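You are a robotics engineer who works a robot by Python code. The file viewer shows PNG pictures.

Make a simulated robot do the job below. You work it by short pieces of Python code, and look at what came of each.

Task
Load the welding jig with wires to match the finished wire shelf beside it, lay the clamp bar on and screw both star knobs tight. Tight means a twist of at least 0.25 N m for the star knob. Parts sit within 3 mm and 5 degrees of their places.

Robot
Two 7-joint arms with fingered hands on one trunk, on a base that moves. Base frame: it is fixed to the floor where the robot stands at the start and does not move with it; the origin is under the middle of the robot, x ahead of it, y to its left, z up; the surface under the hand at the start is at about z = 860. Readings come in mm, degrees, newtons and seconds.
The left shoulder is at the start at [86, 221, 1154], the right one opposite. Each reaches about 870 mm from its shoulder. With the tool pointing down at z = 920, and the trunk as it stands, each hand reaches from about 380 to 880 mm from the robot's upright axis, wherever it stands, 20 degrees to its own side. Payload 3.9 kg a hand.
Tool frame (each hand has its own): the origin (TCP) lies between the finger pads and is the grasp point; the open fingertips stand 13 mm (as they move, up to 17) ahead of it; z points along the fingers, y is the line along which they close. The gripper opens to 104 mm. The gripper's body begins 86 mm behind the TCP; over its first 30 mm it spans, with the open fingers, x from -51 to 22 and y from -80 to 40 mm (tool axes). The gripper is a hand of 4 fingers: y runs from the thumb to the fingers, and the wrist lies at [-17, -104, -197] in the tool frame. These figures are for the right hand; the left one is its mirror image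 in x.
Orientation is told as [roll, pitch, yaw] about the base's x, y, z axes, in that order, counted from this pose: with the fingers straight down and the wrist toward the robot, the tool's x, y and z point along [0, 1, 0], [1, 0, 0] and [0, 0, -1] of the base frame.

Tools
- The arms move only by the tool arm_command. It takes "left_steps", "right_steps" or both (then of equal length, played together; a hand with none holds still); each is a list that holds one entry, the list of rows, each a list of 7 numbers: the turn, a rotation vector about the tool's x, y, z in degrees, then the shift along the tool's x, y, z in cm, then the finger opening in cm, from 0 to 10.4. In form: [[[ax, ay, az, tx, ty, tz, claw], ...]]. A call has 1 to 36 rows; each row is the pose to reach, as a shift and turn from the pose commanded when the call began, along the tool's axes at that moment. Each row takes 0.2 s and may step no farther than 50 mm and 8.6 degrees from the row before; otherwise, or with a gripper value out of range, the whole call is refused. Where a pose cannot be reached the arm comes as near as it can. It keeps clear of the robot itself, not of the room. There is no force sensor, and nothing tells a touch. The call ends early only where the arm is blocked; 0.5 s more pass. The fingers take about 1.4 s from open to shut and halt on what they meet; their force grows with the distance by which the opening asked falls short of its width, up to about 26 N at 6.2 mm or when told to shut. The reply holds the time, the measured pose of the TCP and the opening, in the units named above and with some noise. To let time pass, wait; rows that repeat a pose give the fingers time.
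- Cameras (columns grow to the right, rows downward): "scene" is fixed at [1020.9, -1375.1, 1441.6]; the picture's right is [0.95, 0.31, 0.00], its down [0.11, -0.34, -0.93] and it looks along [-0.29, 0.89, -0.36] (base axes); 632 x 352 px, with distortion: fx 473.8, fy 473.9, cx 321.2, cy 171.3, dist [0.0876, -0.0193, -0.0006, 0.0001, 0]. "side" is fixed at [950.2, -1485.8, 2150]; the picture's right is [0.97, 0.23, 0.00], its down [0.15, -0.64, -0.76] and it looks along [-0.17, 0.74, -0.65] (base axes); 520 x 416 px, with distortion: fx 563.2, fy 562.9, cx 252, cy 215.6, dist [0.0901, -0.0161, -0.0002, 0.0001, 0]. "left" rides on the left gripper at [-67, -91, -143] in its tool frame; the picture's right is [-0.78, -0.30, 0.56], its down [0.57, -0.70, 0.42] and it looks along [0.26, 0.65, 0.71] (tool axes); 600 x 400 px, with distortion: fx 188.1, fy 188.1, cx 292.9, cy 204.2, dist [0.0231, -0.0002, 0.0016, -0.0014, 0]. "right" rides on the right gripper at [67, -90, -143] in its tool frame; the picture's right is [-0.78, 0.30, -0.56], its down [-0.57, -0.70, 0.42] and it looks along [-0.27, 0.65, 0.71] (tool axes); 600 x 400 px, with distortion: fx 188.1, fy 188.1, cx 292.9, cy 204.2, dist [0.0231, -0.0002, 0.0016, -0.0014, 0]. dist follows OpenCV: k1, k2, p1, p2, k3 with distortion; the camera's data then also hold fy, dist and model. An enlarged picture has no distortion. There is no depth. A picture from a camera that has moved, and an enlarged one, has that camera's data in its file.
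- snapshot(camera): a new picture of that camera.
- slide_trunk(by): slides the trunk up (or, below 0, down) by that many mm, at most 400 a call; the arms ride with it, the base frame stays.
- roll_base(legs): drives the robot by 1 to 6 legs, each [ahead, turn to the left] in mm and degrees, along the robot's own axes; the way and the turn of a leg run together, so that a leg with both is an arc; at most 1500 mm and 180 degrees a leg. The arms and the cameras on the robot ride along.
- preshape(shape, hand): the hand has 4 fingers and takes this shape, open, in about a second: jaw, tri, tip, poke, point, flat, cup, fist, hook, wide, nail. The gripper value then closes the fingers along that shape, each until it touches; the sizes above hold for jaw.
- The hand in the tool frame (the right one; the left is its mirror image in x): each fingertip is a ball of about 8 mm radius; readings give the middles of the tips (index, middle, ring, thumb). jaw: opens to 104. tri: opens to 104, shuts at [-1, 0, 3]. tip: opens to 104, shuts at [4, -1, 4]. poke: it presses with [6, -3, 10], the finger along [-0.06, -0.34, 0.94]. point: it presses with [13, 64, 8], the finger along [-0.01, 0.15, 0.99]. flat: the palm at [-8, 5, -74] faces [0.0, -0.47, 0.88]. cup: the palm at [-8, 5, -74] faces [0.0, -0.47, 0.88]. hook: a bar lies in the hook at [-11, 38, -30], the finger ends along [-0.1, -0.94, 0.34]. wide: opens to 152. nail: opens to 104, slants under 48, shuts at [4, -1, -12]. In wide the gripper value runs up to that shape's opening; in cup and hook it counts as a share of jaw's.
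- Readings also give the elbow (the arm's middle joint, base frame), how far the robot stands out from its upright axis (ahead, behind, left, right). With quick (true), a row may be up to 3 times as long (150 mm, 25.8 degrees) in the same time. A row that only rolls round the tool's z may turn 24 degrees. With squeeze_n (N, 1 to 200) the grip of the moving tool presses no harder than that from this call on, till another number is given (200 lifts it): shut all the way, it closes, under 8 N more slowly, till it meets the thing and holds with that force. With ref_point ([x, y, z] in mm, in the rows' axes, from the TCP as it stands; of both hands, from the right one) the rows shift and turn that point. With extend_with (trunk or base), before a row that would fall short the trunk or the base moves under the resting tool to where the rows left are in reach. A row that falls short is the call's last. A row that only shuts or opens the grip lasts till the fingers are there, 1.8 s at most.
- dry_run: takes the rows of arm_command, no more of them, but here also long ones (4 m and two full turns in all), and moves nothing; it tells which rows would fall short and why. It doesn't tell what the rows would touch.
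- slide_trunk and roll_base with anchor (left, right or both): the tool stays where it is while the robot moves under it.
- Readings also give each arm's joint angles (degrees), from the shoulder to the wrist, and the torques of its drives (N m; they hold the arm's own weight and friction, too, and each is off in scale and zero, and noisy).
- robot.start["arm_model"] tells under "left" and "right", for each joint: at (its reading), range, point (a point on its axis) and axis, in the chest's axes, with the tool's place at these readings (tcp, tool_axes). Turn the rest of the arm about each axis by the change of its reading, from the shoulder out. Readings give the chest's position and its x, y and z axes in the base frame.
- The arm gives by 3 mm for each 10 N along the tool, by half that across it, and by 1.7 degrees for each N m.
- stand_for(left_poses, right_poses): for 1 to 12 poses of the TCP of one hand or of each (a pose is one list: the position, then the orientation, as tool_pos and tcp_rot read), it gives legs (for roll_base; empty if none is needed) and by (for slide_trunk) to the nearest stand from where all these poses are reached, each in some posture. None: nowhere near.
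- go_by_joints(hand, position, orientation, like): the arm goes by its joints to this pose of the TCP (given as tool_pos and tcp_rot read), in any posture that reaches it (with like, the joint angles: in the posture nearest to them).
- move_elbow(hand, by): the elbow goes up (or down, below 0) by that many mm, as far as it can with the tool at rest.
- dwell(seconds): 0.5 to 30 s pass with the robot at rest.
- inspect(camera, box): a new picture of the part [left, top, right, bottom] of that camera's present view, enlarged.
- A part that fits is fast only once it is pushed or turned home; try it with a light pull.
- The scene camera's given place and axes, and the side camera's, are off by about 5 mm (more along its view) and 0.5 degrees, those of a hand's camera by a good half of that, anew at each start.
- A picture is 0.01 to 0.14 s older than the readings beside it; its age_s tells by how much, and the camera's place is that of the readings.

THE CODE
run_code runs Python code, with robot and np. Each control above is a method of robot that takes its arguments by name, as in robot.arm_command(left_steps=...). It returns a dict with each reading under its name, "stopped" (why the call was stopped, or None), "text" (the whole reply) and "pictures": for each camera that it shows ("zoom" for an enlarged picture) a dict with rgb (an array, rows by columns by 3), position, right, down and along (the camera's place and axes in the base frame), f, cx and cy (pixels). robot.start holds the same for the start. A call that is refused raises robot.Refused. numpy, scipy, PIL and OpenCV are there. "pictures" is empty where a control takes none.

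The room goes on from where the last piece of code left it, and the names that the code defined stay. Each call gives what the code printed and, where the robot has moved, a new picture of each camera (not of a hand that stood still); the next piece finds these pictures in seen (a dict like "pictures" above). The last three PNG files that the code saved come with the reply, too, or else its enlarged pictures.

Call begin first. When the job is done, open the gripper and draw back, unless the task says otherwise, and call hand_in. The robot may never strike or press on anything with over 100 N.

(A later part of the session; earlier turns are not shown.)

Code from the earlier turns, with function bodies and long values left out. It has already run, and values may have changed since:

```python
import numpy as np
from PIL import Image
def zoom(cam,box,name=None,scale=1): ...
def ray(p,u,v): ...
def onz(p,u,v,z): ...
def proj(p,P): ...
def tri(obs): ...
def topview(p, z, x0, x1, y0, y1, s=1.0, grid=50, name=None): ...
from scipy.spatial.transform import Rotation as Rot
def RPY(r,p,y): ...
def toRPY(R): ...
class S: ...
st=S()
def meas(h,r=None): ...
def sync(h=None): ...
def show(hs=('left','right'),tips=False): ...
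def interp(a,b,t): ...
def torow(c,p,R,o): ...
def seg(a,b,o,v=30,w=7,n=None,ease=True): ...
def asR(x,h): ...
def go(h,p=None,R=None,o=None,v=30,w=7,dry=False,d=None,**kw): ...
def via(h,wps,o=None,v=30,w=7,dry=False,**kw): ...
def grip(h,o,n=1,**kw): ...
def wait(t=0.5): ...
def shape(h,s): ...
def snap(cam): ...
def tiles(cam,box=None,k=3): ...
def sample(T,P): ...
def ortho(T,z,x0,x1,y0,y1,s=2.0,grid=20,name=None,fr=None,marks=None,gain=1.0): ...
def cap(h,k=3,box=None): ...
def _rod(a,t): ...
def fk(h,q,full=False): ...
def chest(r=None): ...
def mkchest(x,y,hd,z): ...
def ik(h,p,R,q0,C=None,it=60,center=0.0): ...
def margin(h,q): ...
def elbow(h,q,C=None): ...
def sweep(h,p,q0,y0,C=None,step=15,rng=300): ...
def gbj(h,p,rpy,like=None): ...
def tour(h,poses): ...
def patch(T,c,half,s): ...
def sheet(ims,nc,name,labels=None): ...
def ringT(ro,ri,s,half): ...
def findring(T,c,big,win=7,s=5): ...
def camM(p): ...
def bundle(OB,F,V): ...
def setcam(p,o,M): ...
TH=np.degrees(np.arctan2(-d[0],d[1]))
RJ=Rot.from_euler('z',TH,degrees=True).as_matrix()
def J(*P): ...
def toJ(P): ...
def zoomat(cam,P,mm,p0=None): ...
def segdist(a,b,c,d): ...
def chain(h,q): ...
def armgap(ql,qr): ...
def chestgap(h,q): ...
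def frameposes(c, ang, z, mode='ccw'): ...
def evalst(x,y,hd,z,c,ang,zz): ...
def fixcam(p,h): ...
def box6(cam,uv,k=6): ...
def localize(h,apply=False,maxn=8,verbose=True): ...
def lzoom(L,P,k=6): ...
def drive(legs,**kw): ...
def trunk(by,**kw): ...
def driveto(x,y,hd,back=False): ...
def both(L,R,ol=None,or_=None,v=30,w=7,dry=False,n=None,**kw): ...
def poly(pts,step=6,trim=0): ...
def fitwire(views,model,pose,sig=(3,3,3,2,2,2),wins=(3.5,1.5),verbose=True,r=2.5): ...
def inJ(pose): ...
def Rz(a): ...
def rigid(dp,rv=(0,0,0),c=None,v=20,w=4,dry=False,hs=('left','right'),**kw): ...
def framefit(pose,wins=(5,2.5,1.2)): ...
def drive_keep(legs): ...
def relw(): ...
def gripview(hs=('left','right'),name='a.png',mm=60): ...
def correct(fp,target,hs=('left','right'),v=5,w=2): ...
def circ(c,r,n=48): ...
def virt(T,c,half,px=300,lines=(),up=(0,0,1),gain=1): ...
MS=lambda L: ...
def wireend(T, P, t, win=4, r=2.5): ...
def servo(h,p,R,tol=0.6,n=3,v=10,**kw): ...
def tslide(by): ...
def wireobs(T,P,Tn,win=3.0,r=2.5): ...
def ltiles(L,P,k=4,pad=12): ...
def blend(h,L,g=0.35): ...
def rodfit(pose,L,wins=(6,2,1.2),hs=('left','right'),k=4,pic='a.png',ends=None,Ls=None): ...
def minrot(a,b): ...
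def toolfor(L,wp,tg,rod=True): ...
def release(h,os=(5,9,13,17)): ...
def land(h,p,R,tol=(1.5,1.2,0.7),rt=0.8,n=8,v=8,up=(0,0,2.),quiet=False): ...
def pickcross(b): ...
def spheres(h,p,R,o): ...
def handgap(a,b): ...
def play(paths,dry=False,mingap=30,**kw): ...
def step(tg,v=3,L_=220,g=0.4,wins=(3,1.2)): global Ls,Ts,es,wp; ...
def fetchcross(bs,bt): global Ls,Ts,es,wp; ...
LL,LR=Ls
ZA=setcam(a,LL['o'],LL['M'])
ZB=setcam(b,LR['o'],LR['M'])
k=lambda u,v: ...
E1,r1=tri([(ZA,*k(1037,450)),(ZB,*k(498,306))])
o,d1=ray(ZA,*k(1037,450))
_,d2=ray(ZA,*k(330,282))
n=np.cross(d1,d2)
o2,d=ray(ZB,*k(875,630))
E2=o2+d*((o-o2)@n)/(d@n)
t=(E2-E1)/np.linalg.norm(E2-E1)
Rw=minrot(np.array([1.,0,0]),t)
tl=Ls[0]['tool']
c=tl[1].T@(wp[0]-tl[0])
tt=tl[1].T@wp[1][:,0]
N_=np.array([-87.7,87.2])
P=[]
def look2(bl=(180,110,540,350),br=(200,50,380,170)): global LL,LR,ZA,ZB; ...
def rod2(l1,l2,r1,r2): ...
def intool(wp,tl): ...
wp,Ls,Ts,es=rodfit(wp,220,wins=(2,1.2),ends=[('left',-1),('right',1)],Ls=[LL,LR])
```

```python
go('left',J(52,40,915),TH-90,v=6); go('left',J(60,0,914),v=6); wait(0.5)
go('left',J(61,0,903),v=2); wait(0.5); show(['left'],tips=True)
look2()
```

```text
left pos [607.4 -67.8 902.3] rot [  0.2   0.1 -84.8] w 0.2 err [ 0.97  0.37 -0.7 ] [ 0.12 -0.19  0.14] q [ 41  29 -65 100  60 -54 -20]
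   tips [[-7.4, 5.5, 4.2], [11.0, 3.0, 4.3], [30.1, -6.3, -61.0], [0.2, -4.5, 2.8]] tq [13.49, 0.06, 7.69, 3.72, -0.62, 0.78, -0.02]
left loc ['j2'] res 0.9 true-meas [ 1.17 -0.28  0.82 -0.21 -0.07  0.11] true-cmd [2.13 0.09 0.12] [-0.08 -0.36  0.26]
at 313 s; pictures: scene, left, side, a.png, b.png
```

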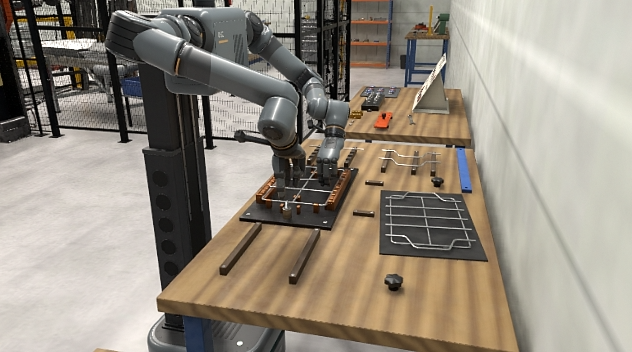

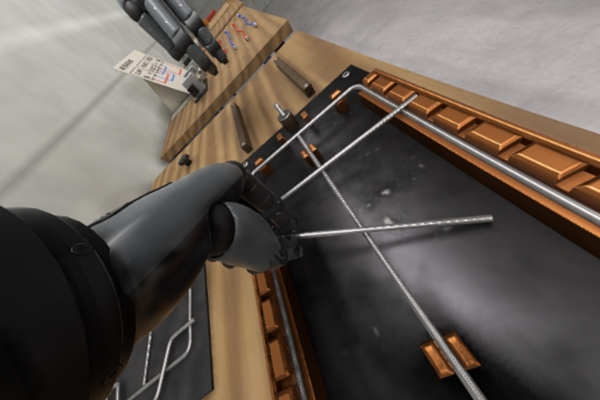

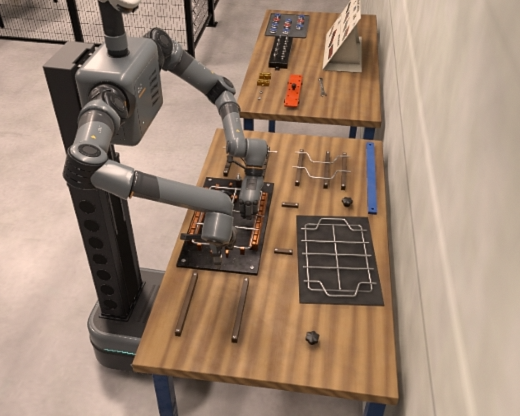

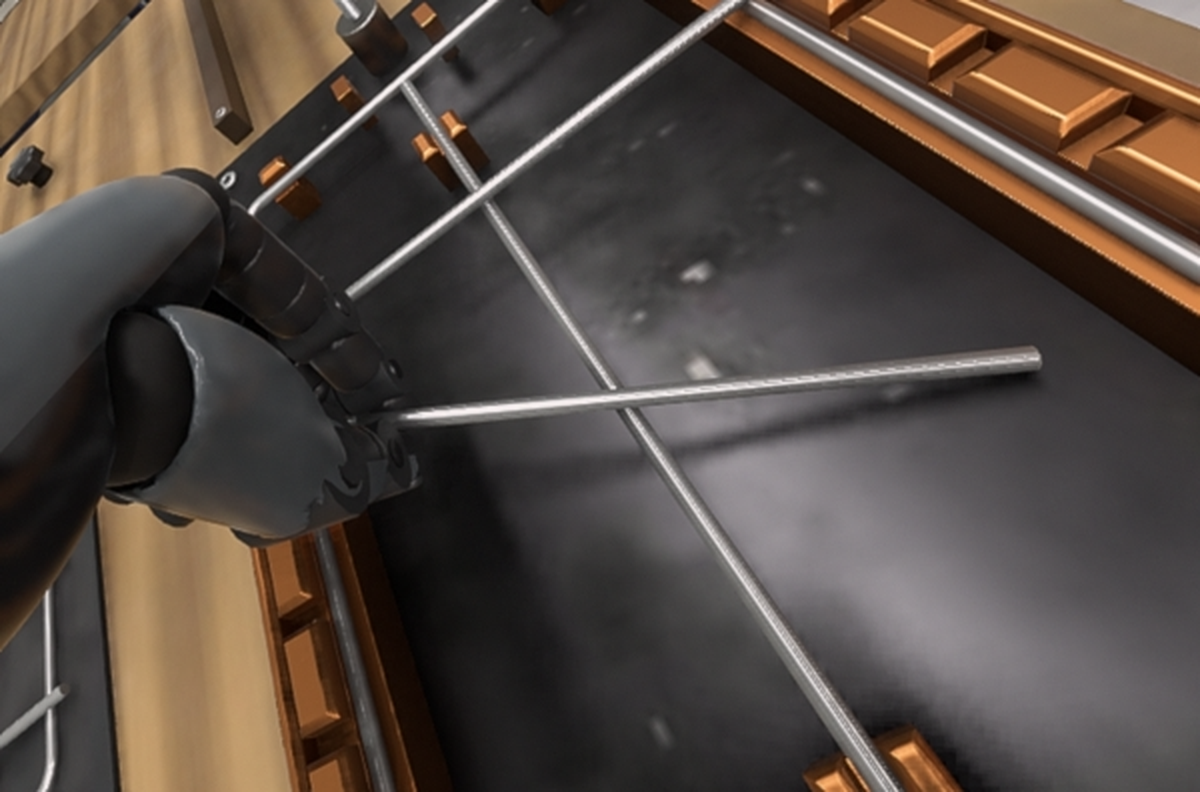

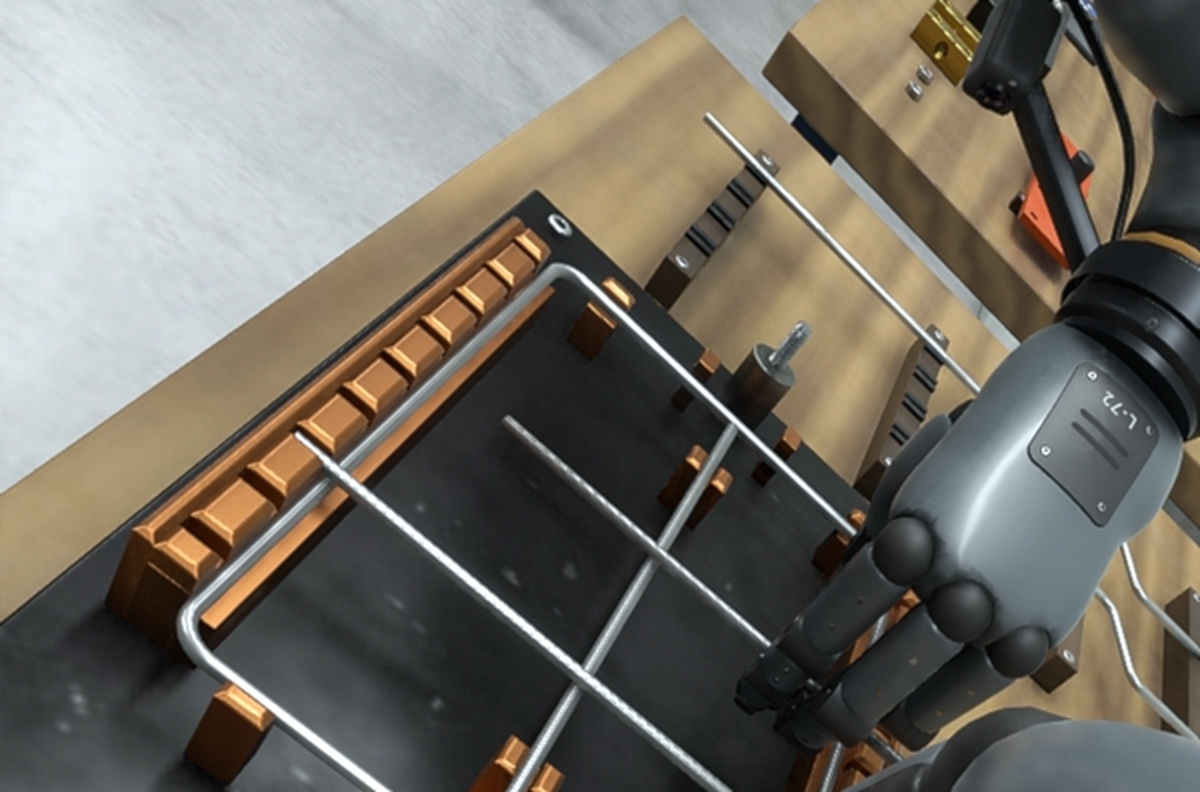

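```python
wp=rod2((1038,358),(400,417),(507,421),(765,642))
wp,Ls,Ts,es=rodfit(wp,220,wins=(2,1.2),ends=[('left',-1)],Ls=[LL,LR]); intool(wp,LL['tool'])
go('left',J(61,0,893),v=2); wait(0.5); show(['left'],tips=True)
look2(br=(220,70,400,190))
```

```text
[-70.99  54.6  879.33] [0.1, 0.1] [ 45.16   4.13 910.76] 130.48662739314886
fit n [27, 33] inl 53 med 0.1 dx [ 0.25 -0.07 -1.17  0.18  0.64  0.1 ]
ends {('left', 1): (3.9, 0.09), ('left', -1): (0.7, 2.1), ('right', 1): (-3.3, 0.65), ('right', -1): (-0.4, 1.53)} shift 0.7
rod [ 27.81  11.69 904.83] ends [126.08 -30.78 930.09] [-70.47  54.16 879.56] in tool [-35.26 -11.94  -1.94] [0.893, 0.391, -0.224] w 0.2
[[-7.0, 0.4, -9.0], [0.0, 3.5, -10.8], [11.0, 8.3, -13.5], [30.0, 16.6, -18.3]]
left pos [607.9 -68.  893.1] rot [  0.2   0.1 -84.8] w 0.2 err [1.47 0.17 0.1 ] [ 0.12 -0.19  0.14] q [ 40  28 -66  98  60 -53 -21]
   tips [[-6.8, 5.2, 3.9], [11.0, 3.0, 3.1], [30.8, -4.6, -63.8], [0.6, -2.9, 2.6]] tq [12.85, 0.05, 7.36, 3.62, -0.64, 0.79, 0.01]
left loc ['j3'] res 0.1 true-meas [ 0.17  0.02 -0.06  0.02 -0.01  0.02] true-cmd [1.73 0.29 0.04] [ 0.13 -0.2   0.17]
at 316 s; pictures: scene, left, side, a.png, b.png
```

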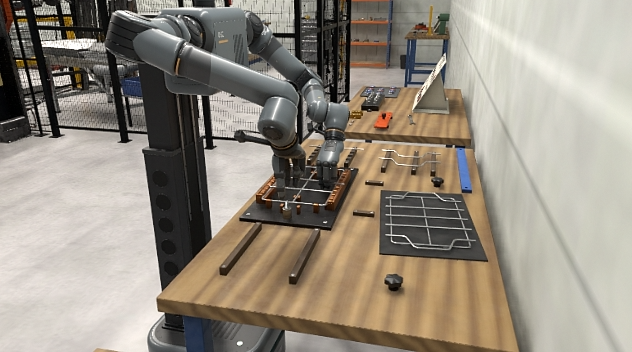

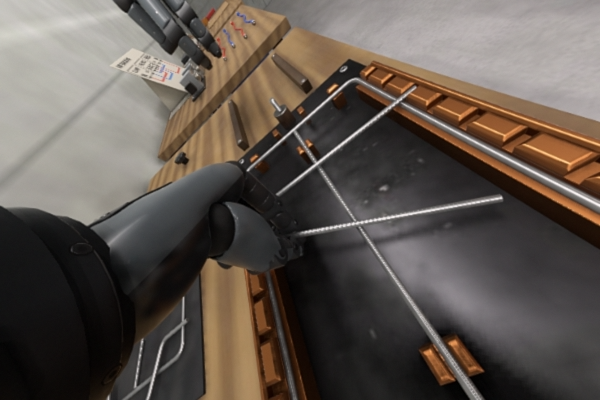

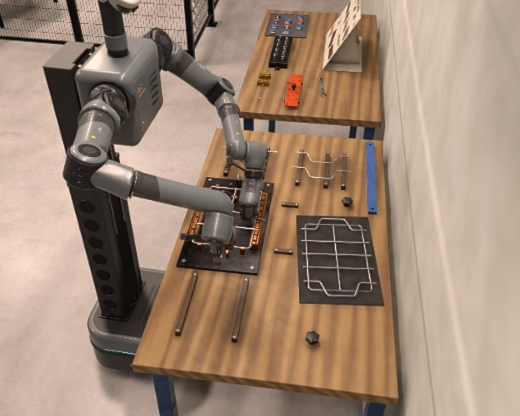

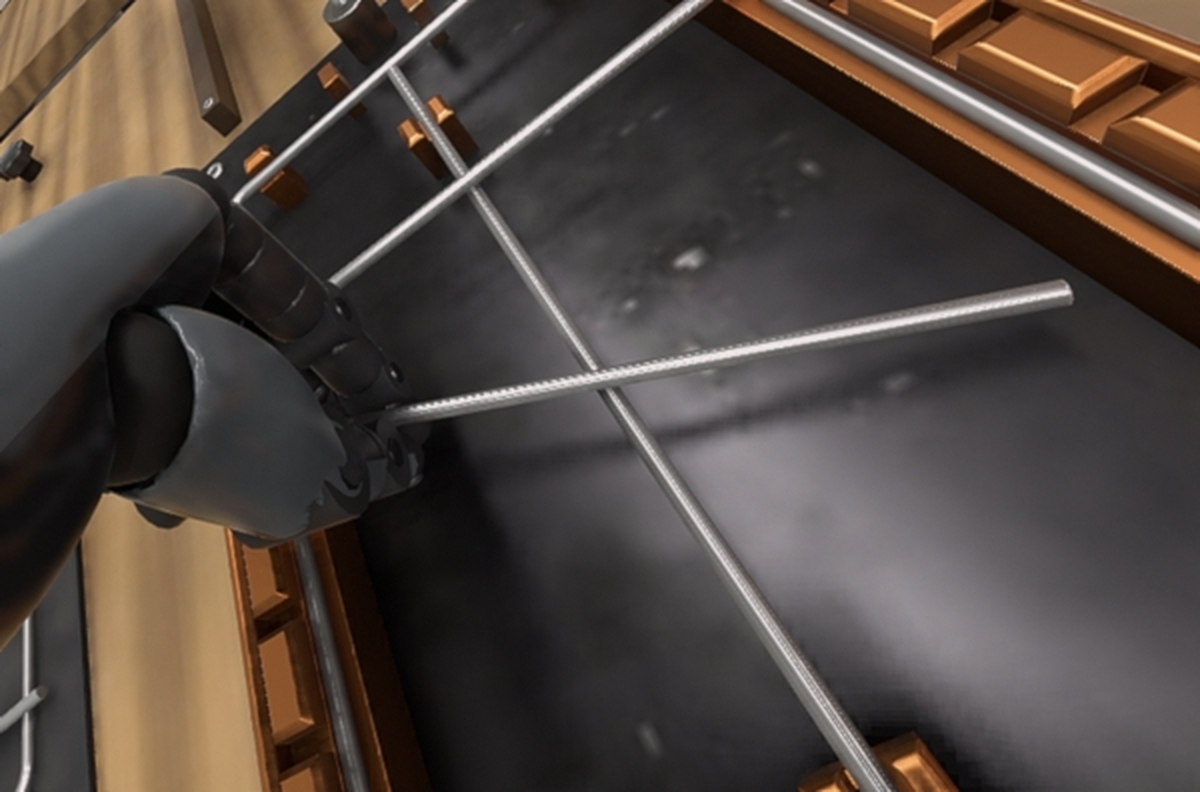

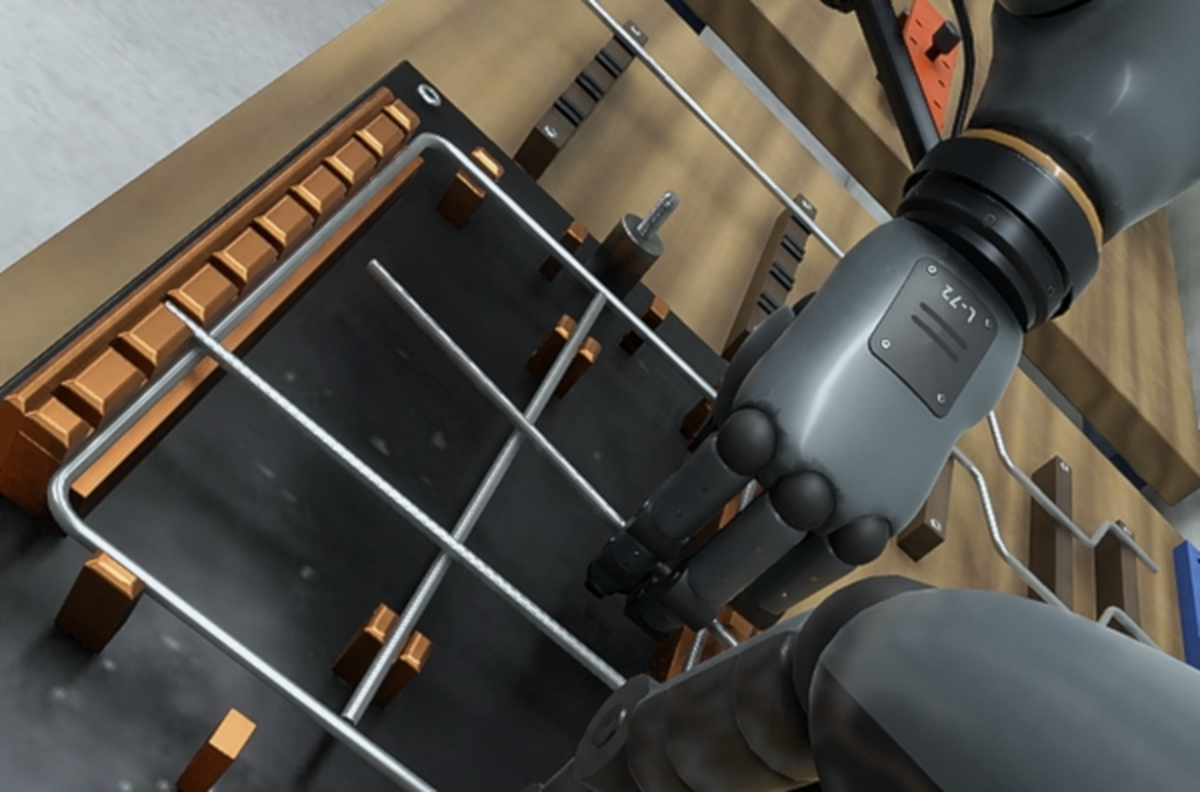

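```python
go('left',J(59,1,891),TH-90+19,v=2,w=2.5); wait(0.5)
look2(br=(220,70,400,190)); show(['left'],tips=True)
tl=LL['tool']; 
wp,Ls,Ts,es=rodfit((J(21,0,899),Rz(TH)@Rot.from_euler('y',-4,degrees=True).as_matrix()),220,wins=(9,4,1.2),ends=[('left',-1)],Ls=[LL,LR],pic='c.png'); intool(wp,tl)
```

```text
left loc ['s1', 'j3', 'j2'] res 0.6 true-meas [ 0.02 -0.86 -0.05  0.    0.02  0.02] true-cmd [-0.53 -0.81  0.75] [ 0.22 -0.21  0.07]
left pos [603.8 -67.2 891.8] rot [  0.3   0.1 -65.9] w 0.2 err [-0.55  0.15  0.8 ] [ 0.21 -0.23  0.04] q [ 33  27 -65 103  38 -53   4]
   tips [[-7.0, 4.2, 2.9], [11.0, 3.0, 3.1], [29.8, -4.4, -63.7], [-0.4, -2.8, 1.9]] tq [11.88, -0.77, 6.83, 4.32, -0.86, 0.87, 0.02]
fit n [31, 31] inl 54 med 0.13 dx [-0.06 -0.2   0.78  0.18 -1.23 -1.64]
ends {('left', 1): (-3.8, 0.32), ('left', -1): (-3.7, 2.79), ('right', 1): (3.9, 0.97), ('right', -1): (0.5, 1.36)} shift -3.7
rod [ 17.24  -0.09 899.44] ends [126.73  -3.24 909.49] [-92.25   3.06 889.38] in tool [-38.97 -13.15  -7.85] [0.932, 0.352, -0.088] w 0.2
[[-7.0, -1.1, -10.9], [0.0, 1.6, -11.5], [11.0, 5.7, -12.5], [30.0, 12.9, -14.3]]
at 320 s; pictures: scene, left, side, a.png, b.png, c.png
```

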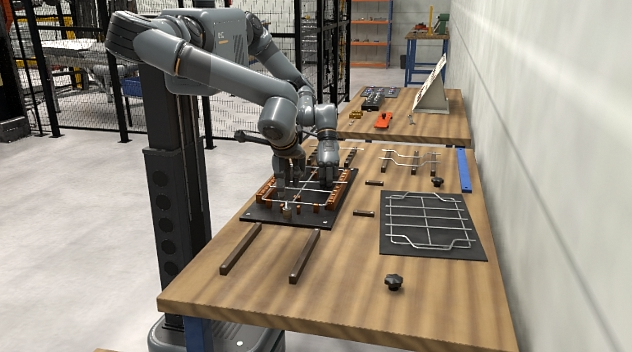

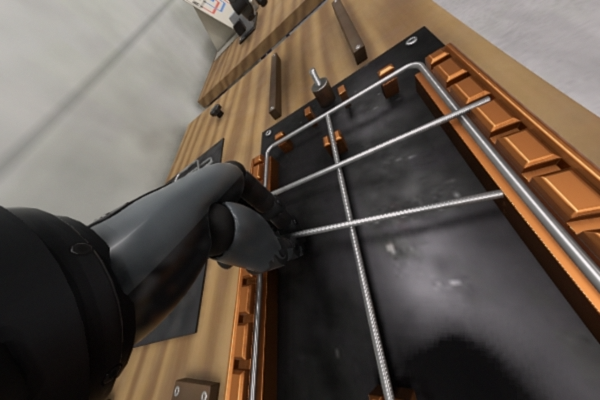

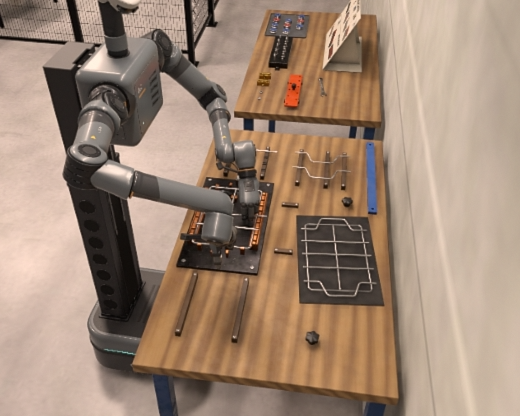

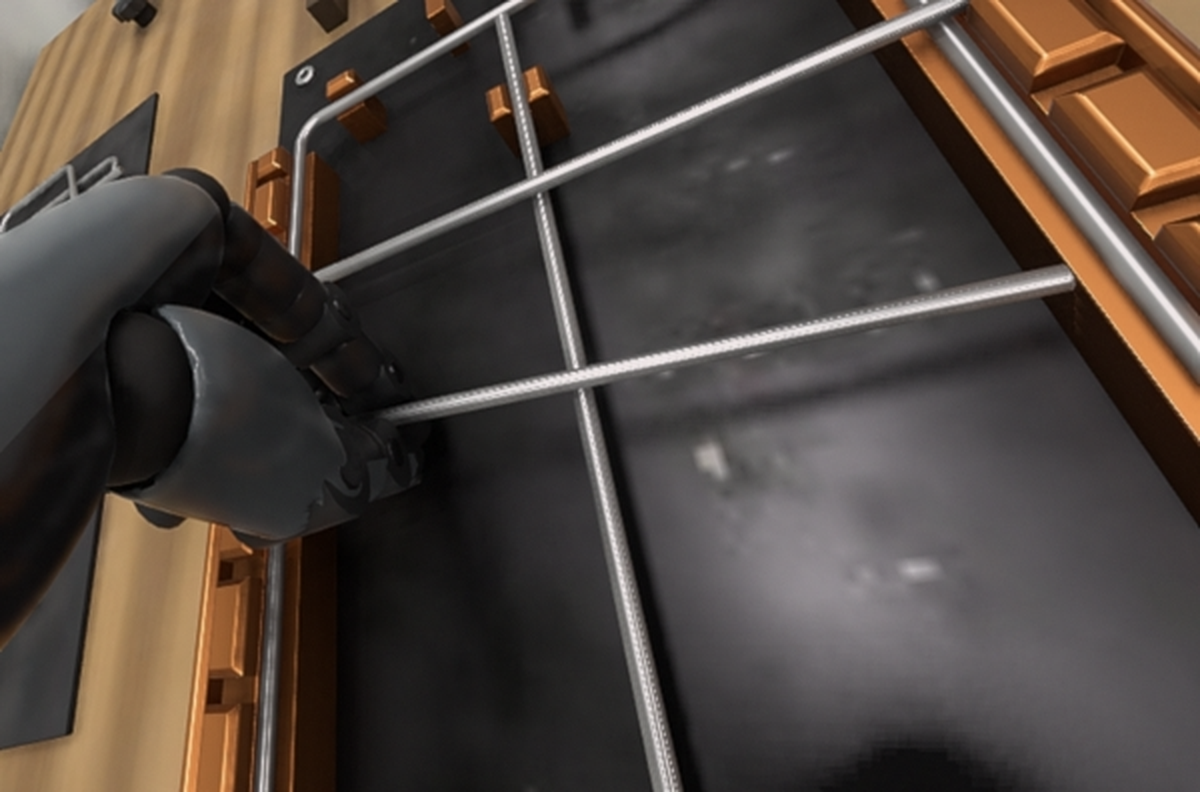

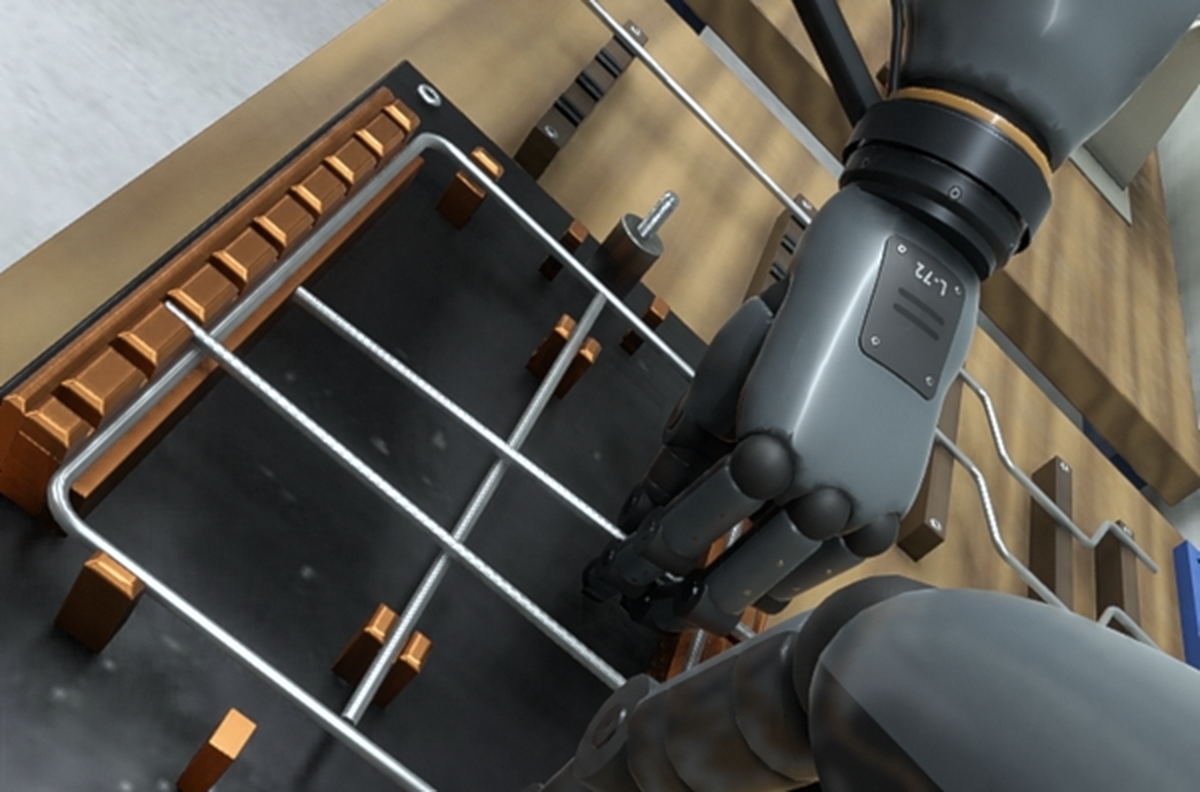

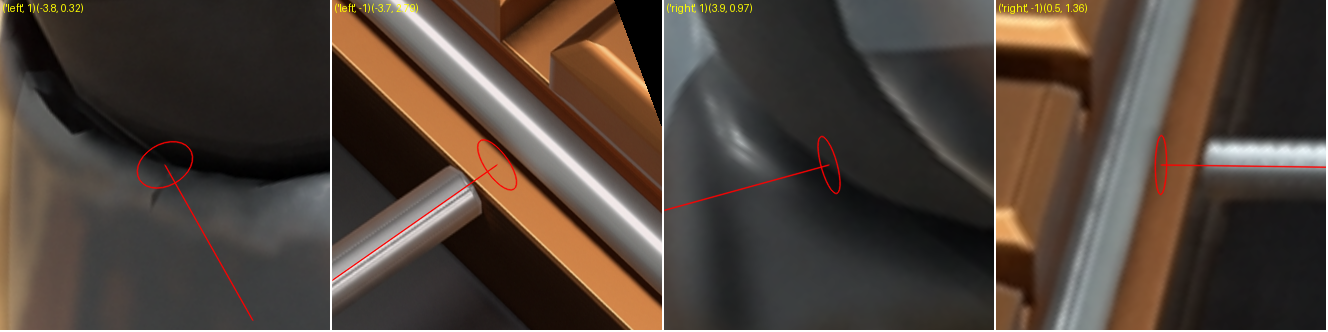

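```python
go('left',d=RJ@np.array([1.5,0,-3]),v=1.5)
release('left',(4,8,12,16,20,24,28)); go('left',d=[0,0,40],v=6)
go('left',J(22,0,935),TH-90,o=20,v=10)
wp,Ls,Ts,es=rodfit((J(22,0,899),Rz(TH)@Rot.from_euler('y',-4,degrees=True).as_matrix()),220,wins=(9,4,1.2),pic='c.png')
ortho(ltiles(Ls[0],J(np.array([[-120,-80,897],[140,-80,897],[-120,60,897],[140,60,897]])),4),899,-130,150,-90,70,3.5,grid=10,fr=J,name='b.png')
```

```text
left loc ['j3', 'f3'] res 0.7 true-meas [ 0.36 -0.53  0.28 -0.09  0.03  0.07] true-cmd [0.97 0.08 1.58] [-0.09  0.03  0.52]
fit n [26, 38] inl 56 med 0.09 dx [-0.01  0.44 -0.36  0.04  0.46 -1.4 ]
ends {('left', 1): (0.8, 0.82), ('left', -1): (0.3, 3.36), ('right', 1): (-1.9, 0.41), ('right', -1): (0.3, 2.14)} shift 0.55
rod [ 22.58   0.43 898.67] ends [132.34  -2.26 905.47] [-87.17   3.12 891.88] in tool [-0.36 -0.5  37.91] [0.997, 0.034, -0.062] w 18.0
at 328 s; pictures: scene, left, side, c.png, b.png
```

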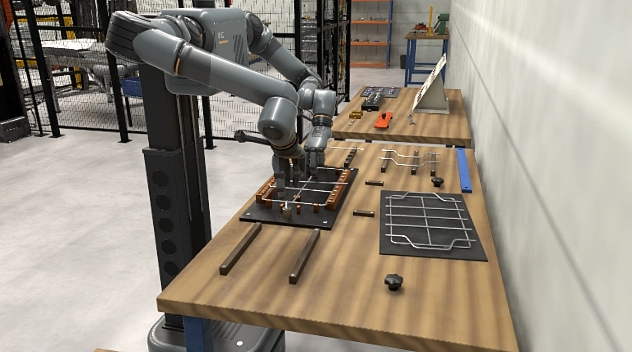

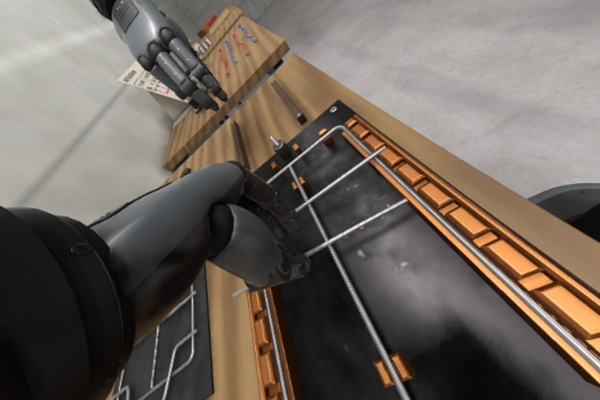

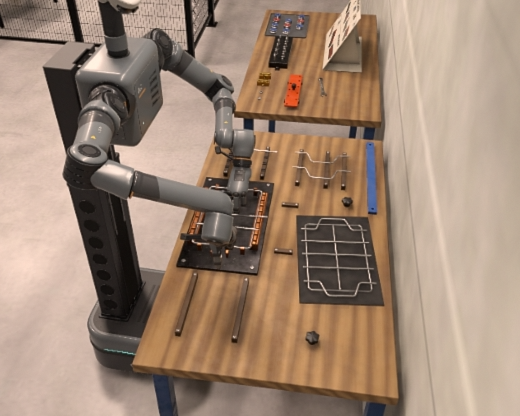

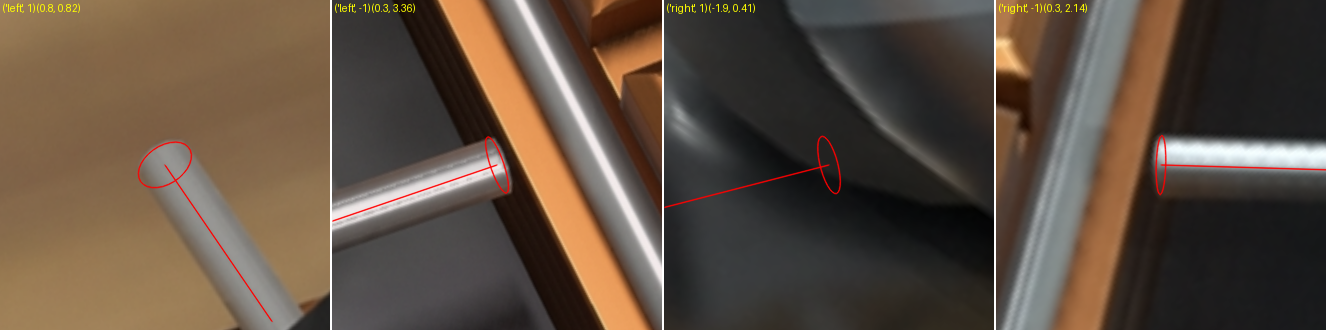

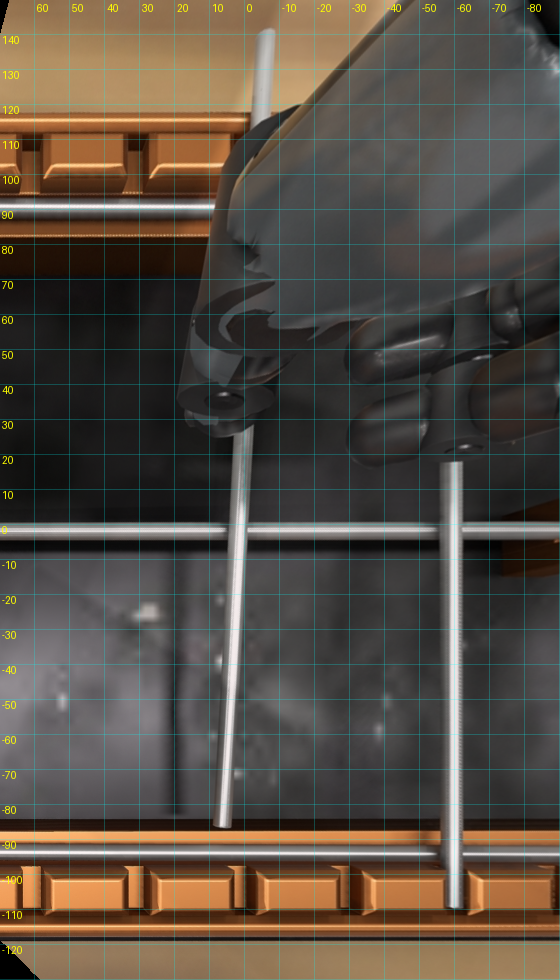

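```python
def toolon(wp,x=1.0,y=0.0,z=3.0):
    t=wp[1][:,0]; R=RPY(0,0,TH-90); R=minrot(R[:,0],t)@R
    return wp[0]-R@np.array([x,y,z]),R
blend('left',Ls[0],0.5)
tp,tR=toolon(wp); L=land('left',tp,tR,tol=(1.3,1.2,0.7))
grip('left',9); grip('left',0,squeeze_n=6); print('w',st.last['left_gripper_width'],st.last['left_fingertips'])
go('left',d=[0,0,18],v=5)
tg=(J(0,0,915),Rz(TH)); tp,tR=toolfor(L,wp,tg)
E=Rot.from_rotvec(RJ[:,0]*np.radians(12)).as_matrix()
go('left',tg[0]+E@(tp-tg[0]),E@tR,v=6,w=3)
wp,Ls,Ts,es=rodfit(tg,220,wins=(7,2,1.2)); show(['left'],tips=True); intool(wp,Ls[0]['tool'])
```

```text
land left 1 [1.73 0.41 0.5 ] [-0.11  0.06 -0.08]
 land left 1 [2.01 0.18 0.11] [-0.11  0.06  0.02]
 land left 1 [-1.67 -0.1  -1.59] [-0.05  0.03  0.04]
 land left 1 [-1.48 -1.09  0.76] [-0.18  0.08  0.09]
 land left 1 [-1.53  0.86 -0.88] [0.02 0.05 0.05]
 land left 1 [-1.36  0.65 -0.48] [-0.08  0.05  0.04]
 land left 1 [ 0.02 -0.12 -0.91] [-0.02  0.02 -0.01]
 land left 1 [1.28 0.49 0.77] [-0.04  0.03 -0.  ]
 land: not within tolerance
w 1.0 [[-6.9, 8.1, 4.6], [10.6, 6.4, 3.4], [29.4, -7.0, -58.6], [0.1, -10.1, 2.5]]
left loc ['j3', 'f3', 'f1'] res 0.7 true-meas [ 0.52 -1.11  0.25 -0.09 -0.    0.03] true-cmd [-0.48 -1.63  1.14] [ 0.06 -0.12 -0.15]
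fit n [31, 37] inl 59 med 0.11 dx [-0.17  1.58 -0.35  0.12 -1.94  2.31]
ends {('left', 1): (0.6, 0.74), ('left', -1): (0.6, 2.24), ('right', 1): (2.9, 0.43), ('right', -1): (-3.2, 1.2)} shift 0.6
rod [  0.55   1.61 914.67] ends [110.39   6.04 918.4 ] [-109.3    -2.82  910.93] in tool [ 0.84 -2.3   5.79] [0.999, -0.049, -0.023] w 0.3
left pos [545.4 -73.5 917.9] rot [  0.1  12.1 -85.1] w 0.3 err [-0.6   0.27 -0.82] [ 0.15 -0.12 -0.18] q [ 42  26 -70 108  50 -68  -4]
   tips [[-6.9, 8.1, 4.6], [10.6, 6.4, 3.4], [29.7, -4.7, -63.9], [0.1, -10.1, 2.5]] tq [12.17, -1.1, 7.56, 3.57, -0.8, 0.63, 0.0]
[[-7.0, -1.9, 6.0], [0.0, -2.3, 5.8], [11.0, -2.8, 5.6], [30.0, -3.7, 5.1]]
at 345 s; pictures: scene, left, side, a.png
```

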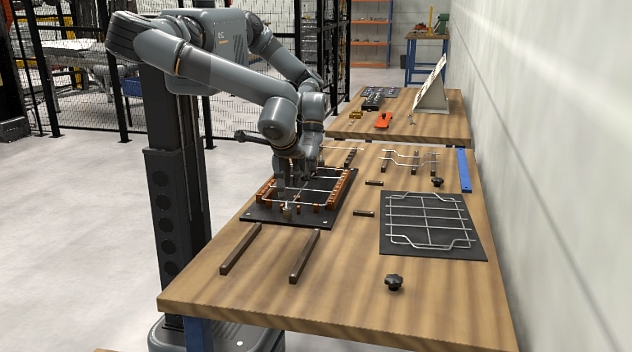

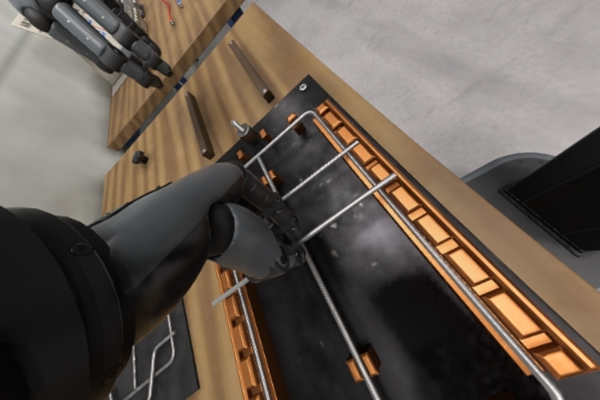

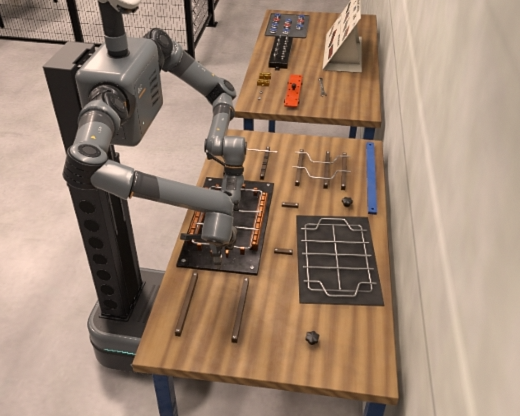

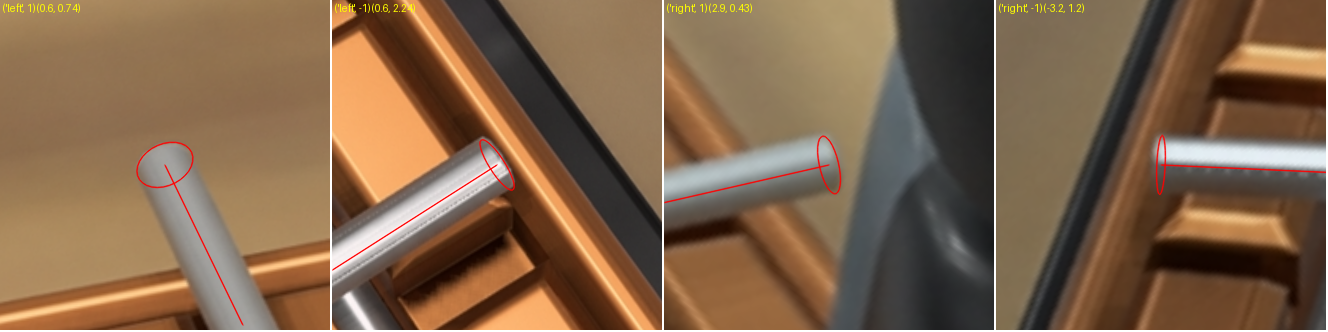

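```python
blend('left',Ls[0],0.3)
go('left',*toolfor(Ls[0],wp,(J(0,0,908),Rz(TH))),v=7,w=3)
tg=(J(0,0,899.5),Rz(TH)); go('left',*toolfor(Ls[0],wp,tg),v=3,w=3)
wp,Ls,Ts,es=rodfit(tg,220,wins=(4,1.2)); show(['left'],tips=True); intool(wp,Ls[0]['tool'])
```

```text
left loc ['j3', 'f3', 'f1'] res 0.6 true-meas [ 0.24 -0.41 -0.23  0.07  0.04  0.01] true-cmd [ 0.18 -0.39 -0.74] [ 0.31 -0.04 -0.22]
fit n [31, 36] inl 61 med 0.04 dx [ 0.07 -1.05  1.72  0.04 -0.41 -0.19]
ends {('left', 1): (1.9, 1.31), ('left', -1): (-0.4, 2.91), ('right', 1): (-1.2, 0.74), ('right', -1): (-0.1, 1.16)} shift 0.75
rod [  0.73  -1.06 901.22] ends [110.73  -1.43 902.01] [-109.26   -0.69  900.44] in tool [ 1.36 -2.18  3.25] [0.998, -0.05, -0.028] w 1.6
left pos [545.1 -77.  904.2] rot [ -1.8  12.2 -88. ] w 1.6 err [-0.06  0.02 -0.51] [ 0.24 -0.08 -0.23] q [ 43  25 -71 105  53 -67  -9]
   tips [[-6.9, 8.1, 4.6], [11.0, 6.6, 3.8], [30.5, -4.4, -65.4], [-0.5, -10.0, 3.4]] tq [12.08, -0.95, 7.25, 3.6, -0.69, 0.72, -0.02]
[[-7.0, -1.8, 3.5], [0.0, -2.1, 3.3], [11.0, -2.7, 3.0], [30.0, -3.6, 2.4]]
at 348 s; pictures: scene, left, side, a.png
```

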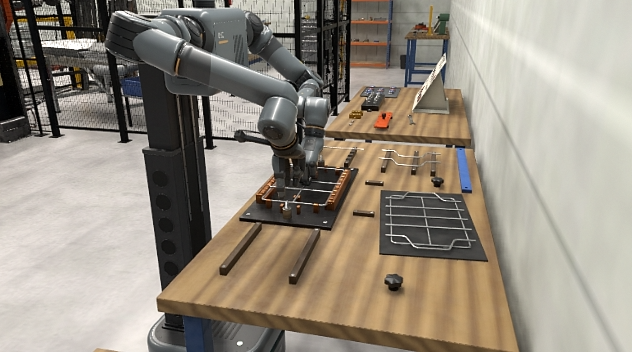

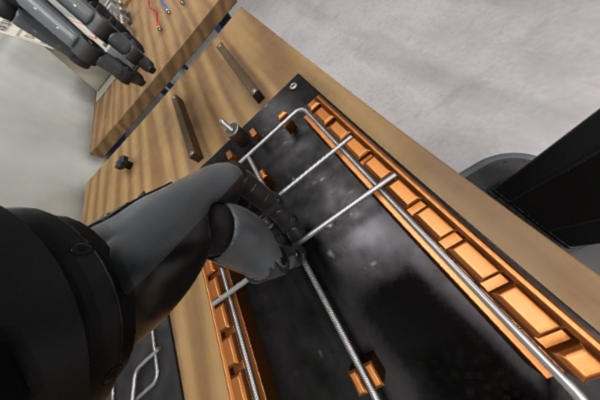

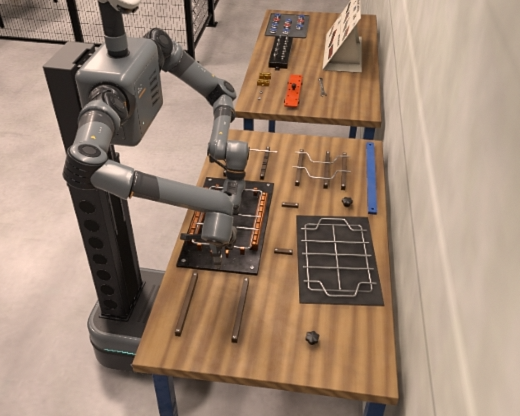

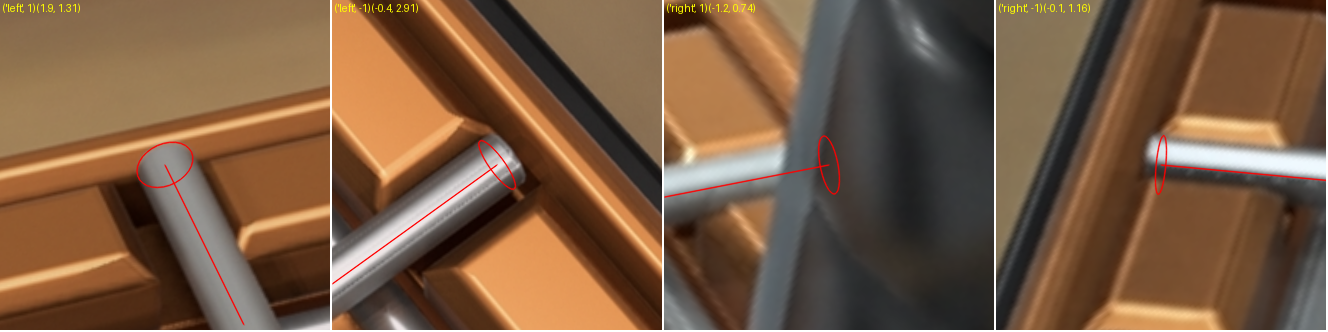

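```python
release('left',(4,7,10,13,17)); go('left',d=[0,0,45],v=8); go('left',J(10,10,965),TH-90,o=20,v=12)
wp,Ls,Ts,es=rodfit((J(0,0,897.6),Rz(TH)),220,wins=(4,1.2))
ortho(ltiles(Ls[0],J(np.array([[-120,-80,897],[140,-80,897],[-120,60,897],[140,60,897]])),4),897.5,-130,150,-90,70,3.5,grid=10,fr=J,name='b.png')
```

```text
left loc ['j3', 'f3'] res 0.4 true-meas [-0.15 -0.26  0.12 -0.04  0.03 -0.02] true-cmd [-1.2  -0.46 -0.18] [ 0.26  0.05 -0.17]
fit n [29, 40] inl 60 med 0.06 dx [-0.06  0.65 -0.24  0.01 -0.07 -0.07]
ends {('left', 1): (-0.9, 0.07), ('left', -1): (0.1, 3.41), ('right', 1): (-0.9, 0.49), ('right', -1): (-0.1, 1.41)} shift 0.1
rod [  0.1    0.65 897.36] ends [110.1    0.53 897.49] [-109.9     0.78  897.23] in tool [-8.6   9.33 67.42] [1.0, -0.002, -0.002] w 20.3
at 354 s; pictures: scene, left, side, a.png, b.png
```

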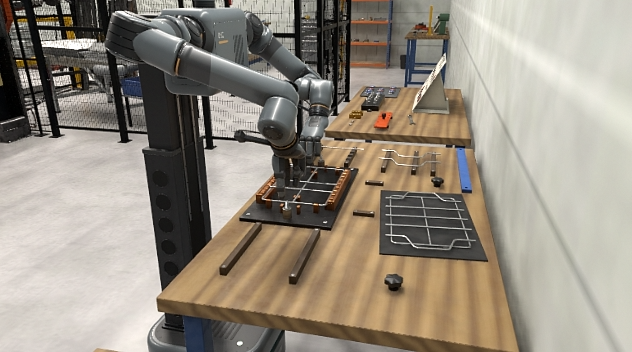

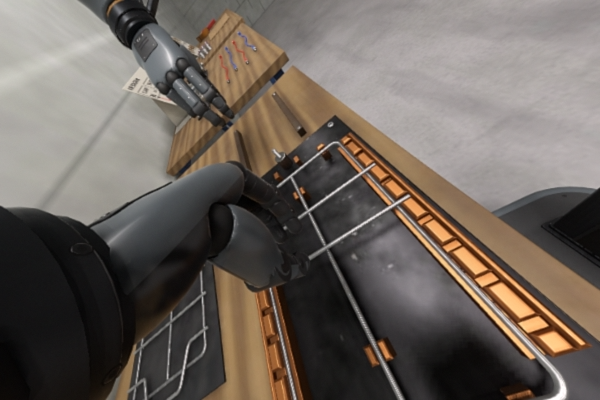

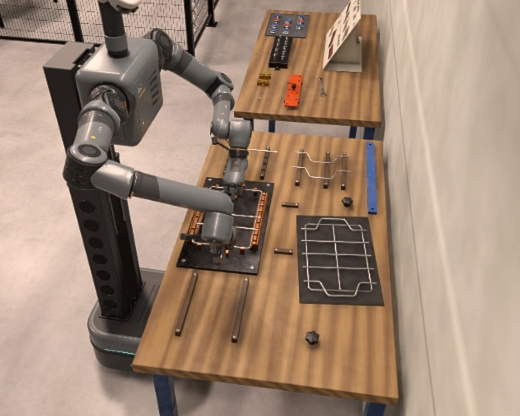

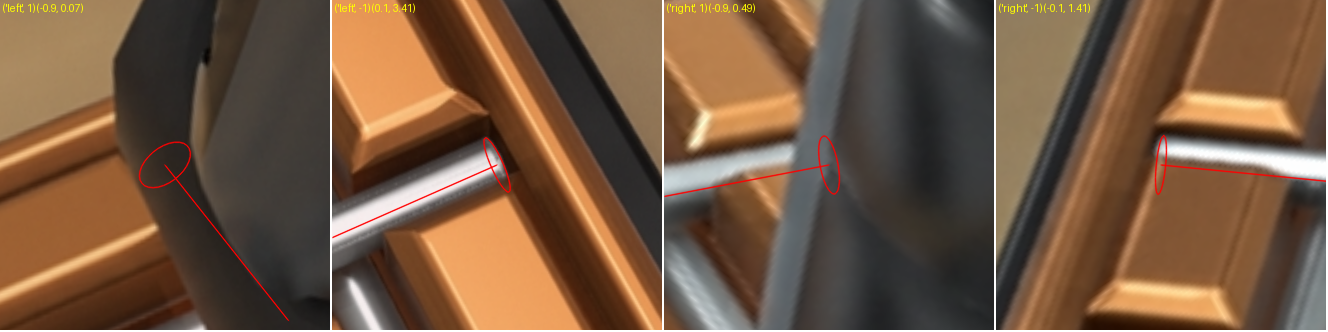

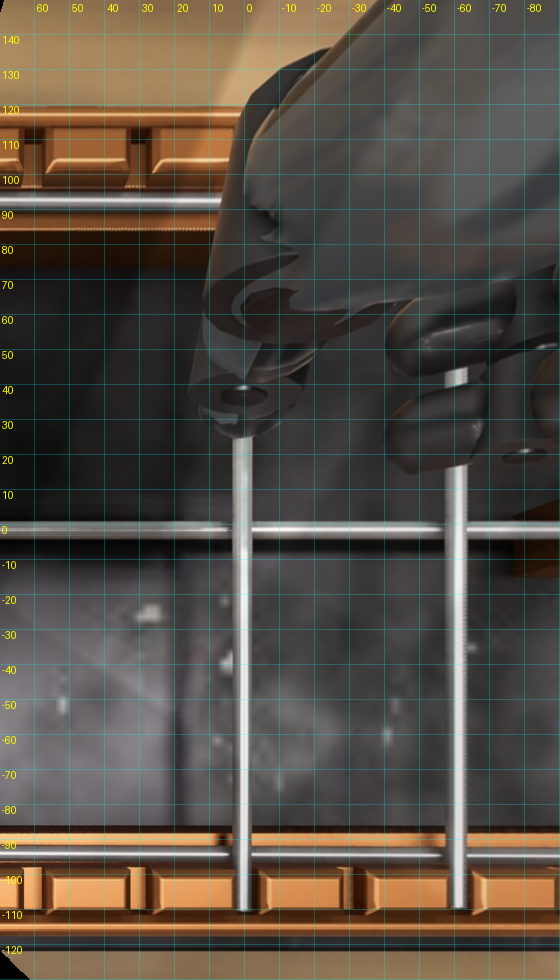

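```python
go('left',J(9,423,965),TH-90,o=20,v=28); go('left',J(9,423,905),v=15)
blend('left',localize('left',maxn=5),0.6)
L=land('left',J(9,423,885.3),TH-90,tol=(1.8,1.3,0.7),n=12)
grip('left',9); grip('left',0,squeeze_n=6); print('w',st.last['left_gripper_width'],st.last['left_fingertips'])
go('left',d=[0,0,12],v=4); go('left',d=[0,0,55],v=15); print('w',st.last['left_gripper_width'])
E=Rot.from_rotvec(RJ[:,0]*np.radians(12)).as_matrix()
go('left',J(-1,60,955),E@RPY(0,0,TH-91),v=25); go('left',J(-1,60,920),v=10)
tg=(J(0,60,917),Rz(TH))
wp,Ls,Ts,es=rodfit(tg,220,wins=(8,2,1.2)); show(['left'],tips=True); intool(wp,Ls[0]['tool'])
```

```text
left loc ['w3', 'w1', 'w4', 'b5', 'j4'] res 0.4 true-meas [-0.13  0.91 -0.14  0.04 -0.03  0.06] true-cmd [0.01 1.01 2.46] [ 0.34 -0.01 -0.19]
 land left 5 [ 0.36 -1.03  2.01] [ 0.31  0.02 -0.18]
 land left 5 [ 1.21 -1.65  1.87] [ 0.22  0.08 -0.25]
 land left 4 [0.3  0.39 0.09] [ 0.14 -0.05  0.38]
w 1.9 [[-7.2, 8.9, 4.2], [11.9, 8.8, 3.9], [30.3, -6.8, -57.7], [0.0, -9.2, 1.4]]
w 0.3
left loc ['s2', 's1', 'j3', 'j2'] res 0.5 true-meas [ 0.58 -1.14  0.44 -0.07 -0.06 -0.03] true-cmd [ 1.6   0.13 -0.76] [-0.27 -0.08  0.24]
fit n [28, 37] inl 55 med 0.08 dx [-0.15  1.69  0.39  0.01 -0.15  0.63]
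ends {('left', 1): (1.5, 0.61), ('left', -1): (-0.2, 1.48), ('right', 1): (1.3, 0.3), ('right', -1): (-0.9, 1.15)} shift 0.65
rod [  0.63  61.7  917.39] ends [110.62  62.92 917.67] [-109.36   60.48  917.11] in tool [ 0.01 -1.3   2.16] [1.0, -0.025, -0.0] w 0.0
left pos [540.4 -12.5 918.8] rot [ -0.3  11.8 -85.6] w 0.0 err [ 1.01  1.37 -1.2 ] [-0.2   0.07  0.39] q [ 36  36 -66 116  52 -68 -10]
   tips [[-7.1, 8.1, 4.6], [11.5, 7.5, 4.9], [30.5, -4.3, -64.1], [-0.2, -9.1, 3.1]] tq [11.61, 0.17, 7.23, 3.84, -0.74, 0.59, 0.0]
[[-7.0, -1.1, 2.2], [0.0, -1.3, 2.2], [11.0, -1.6, 2.2], [30.0, -2.0, 2.2]]
at 375 s; pictures: scene, left, side, a.png
```

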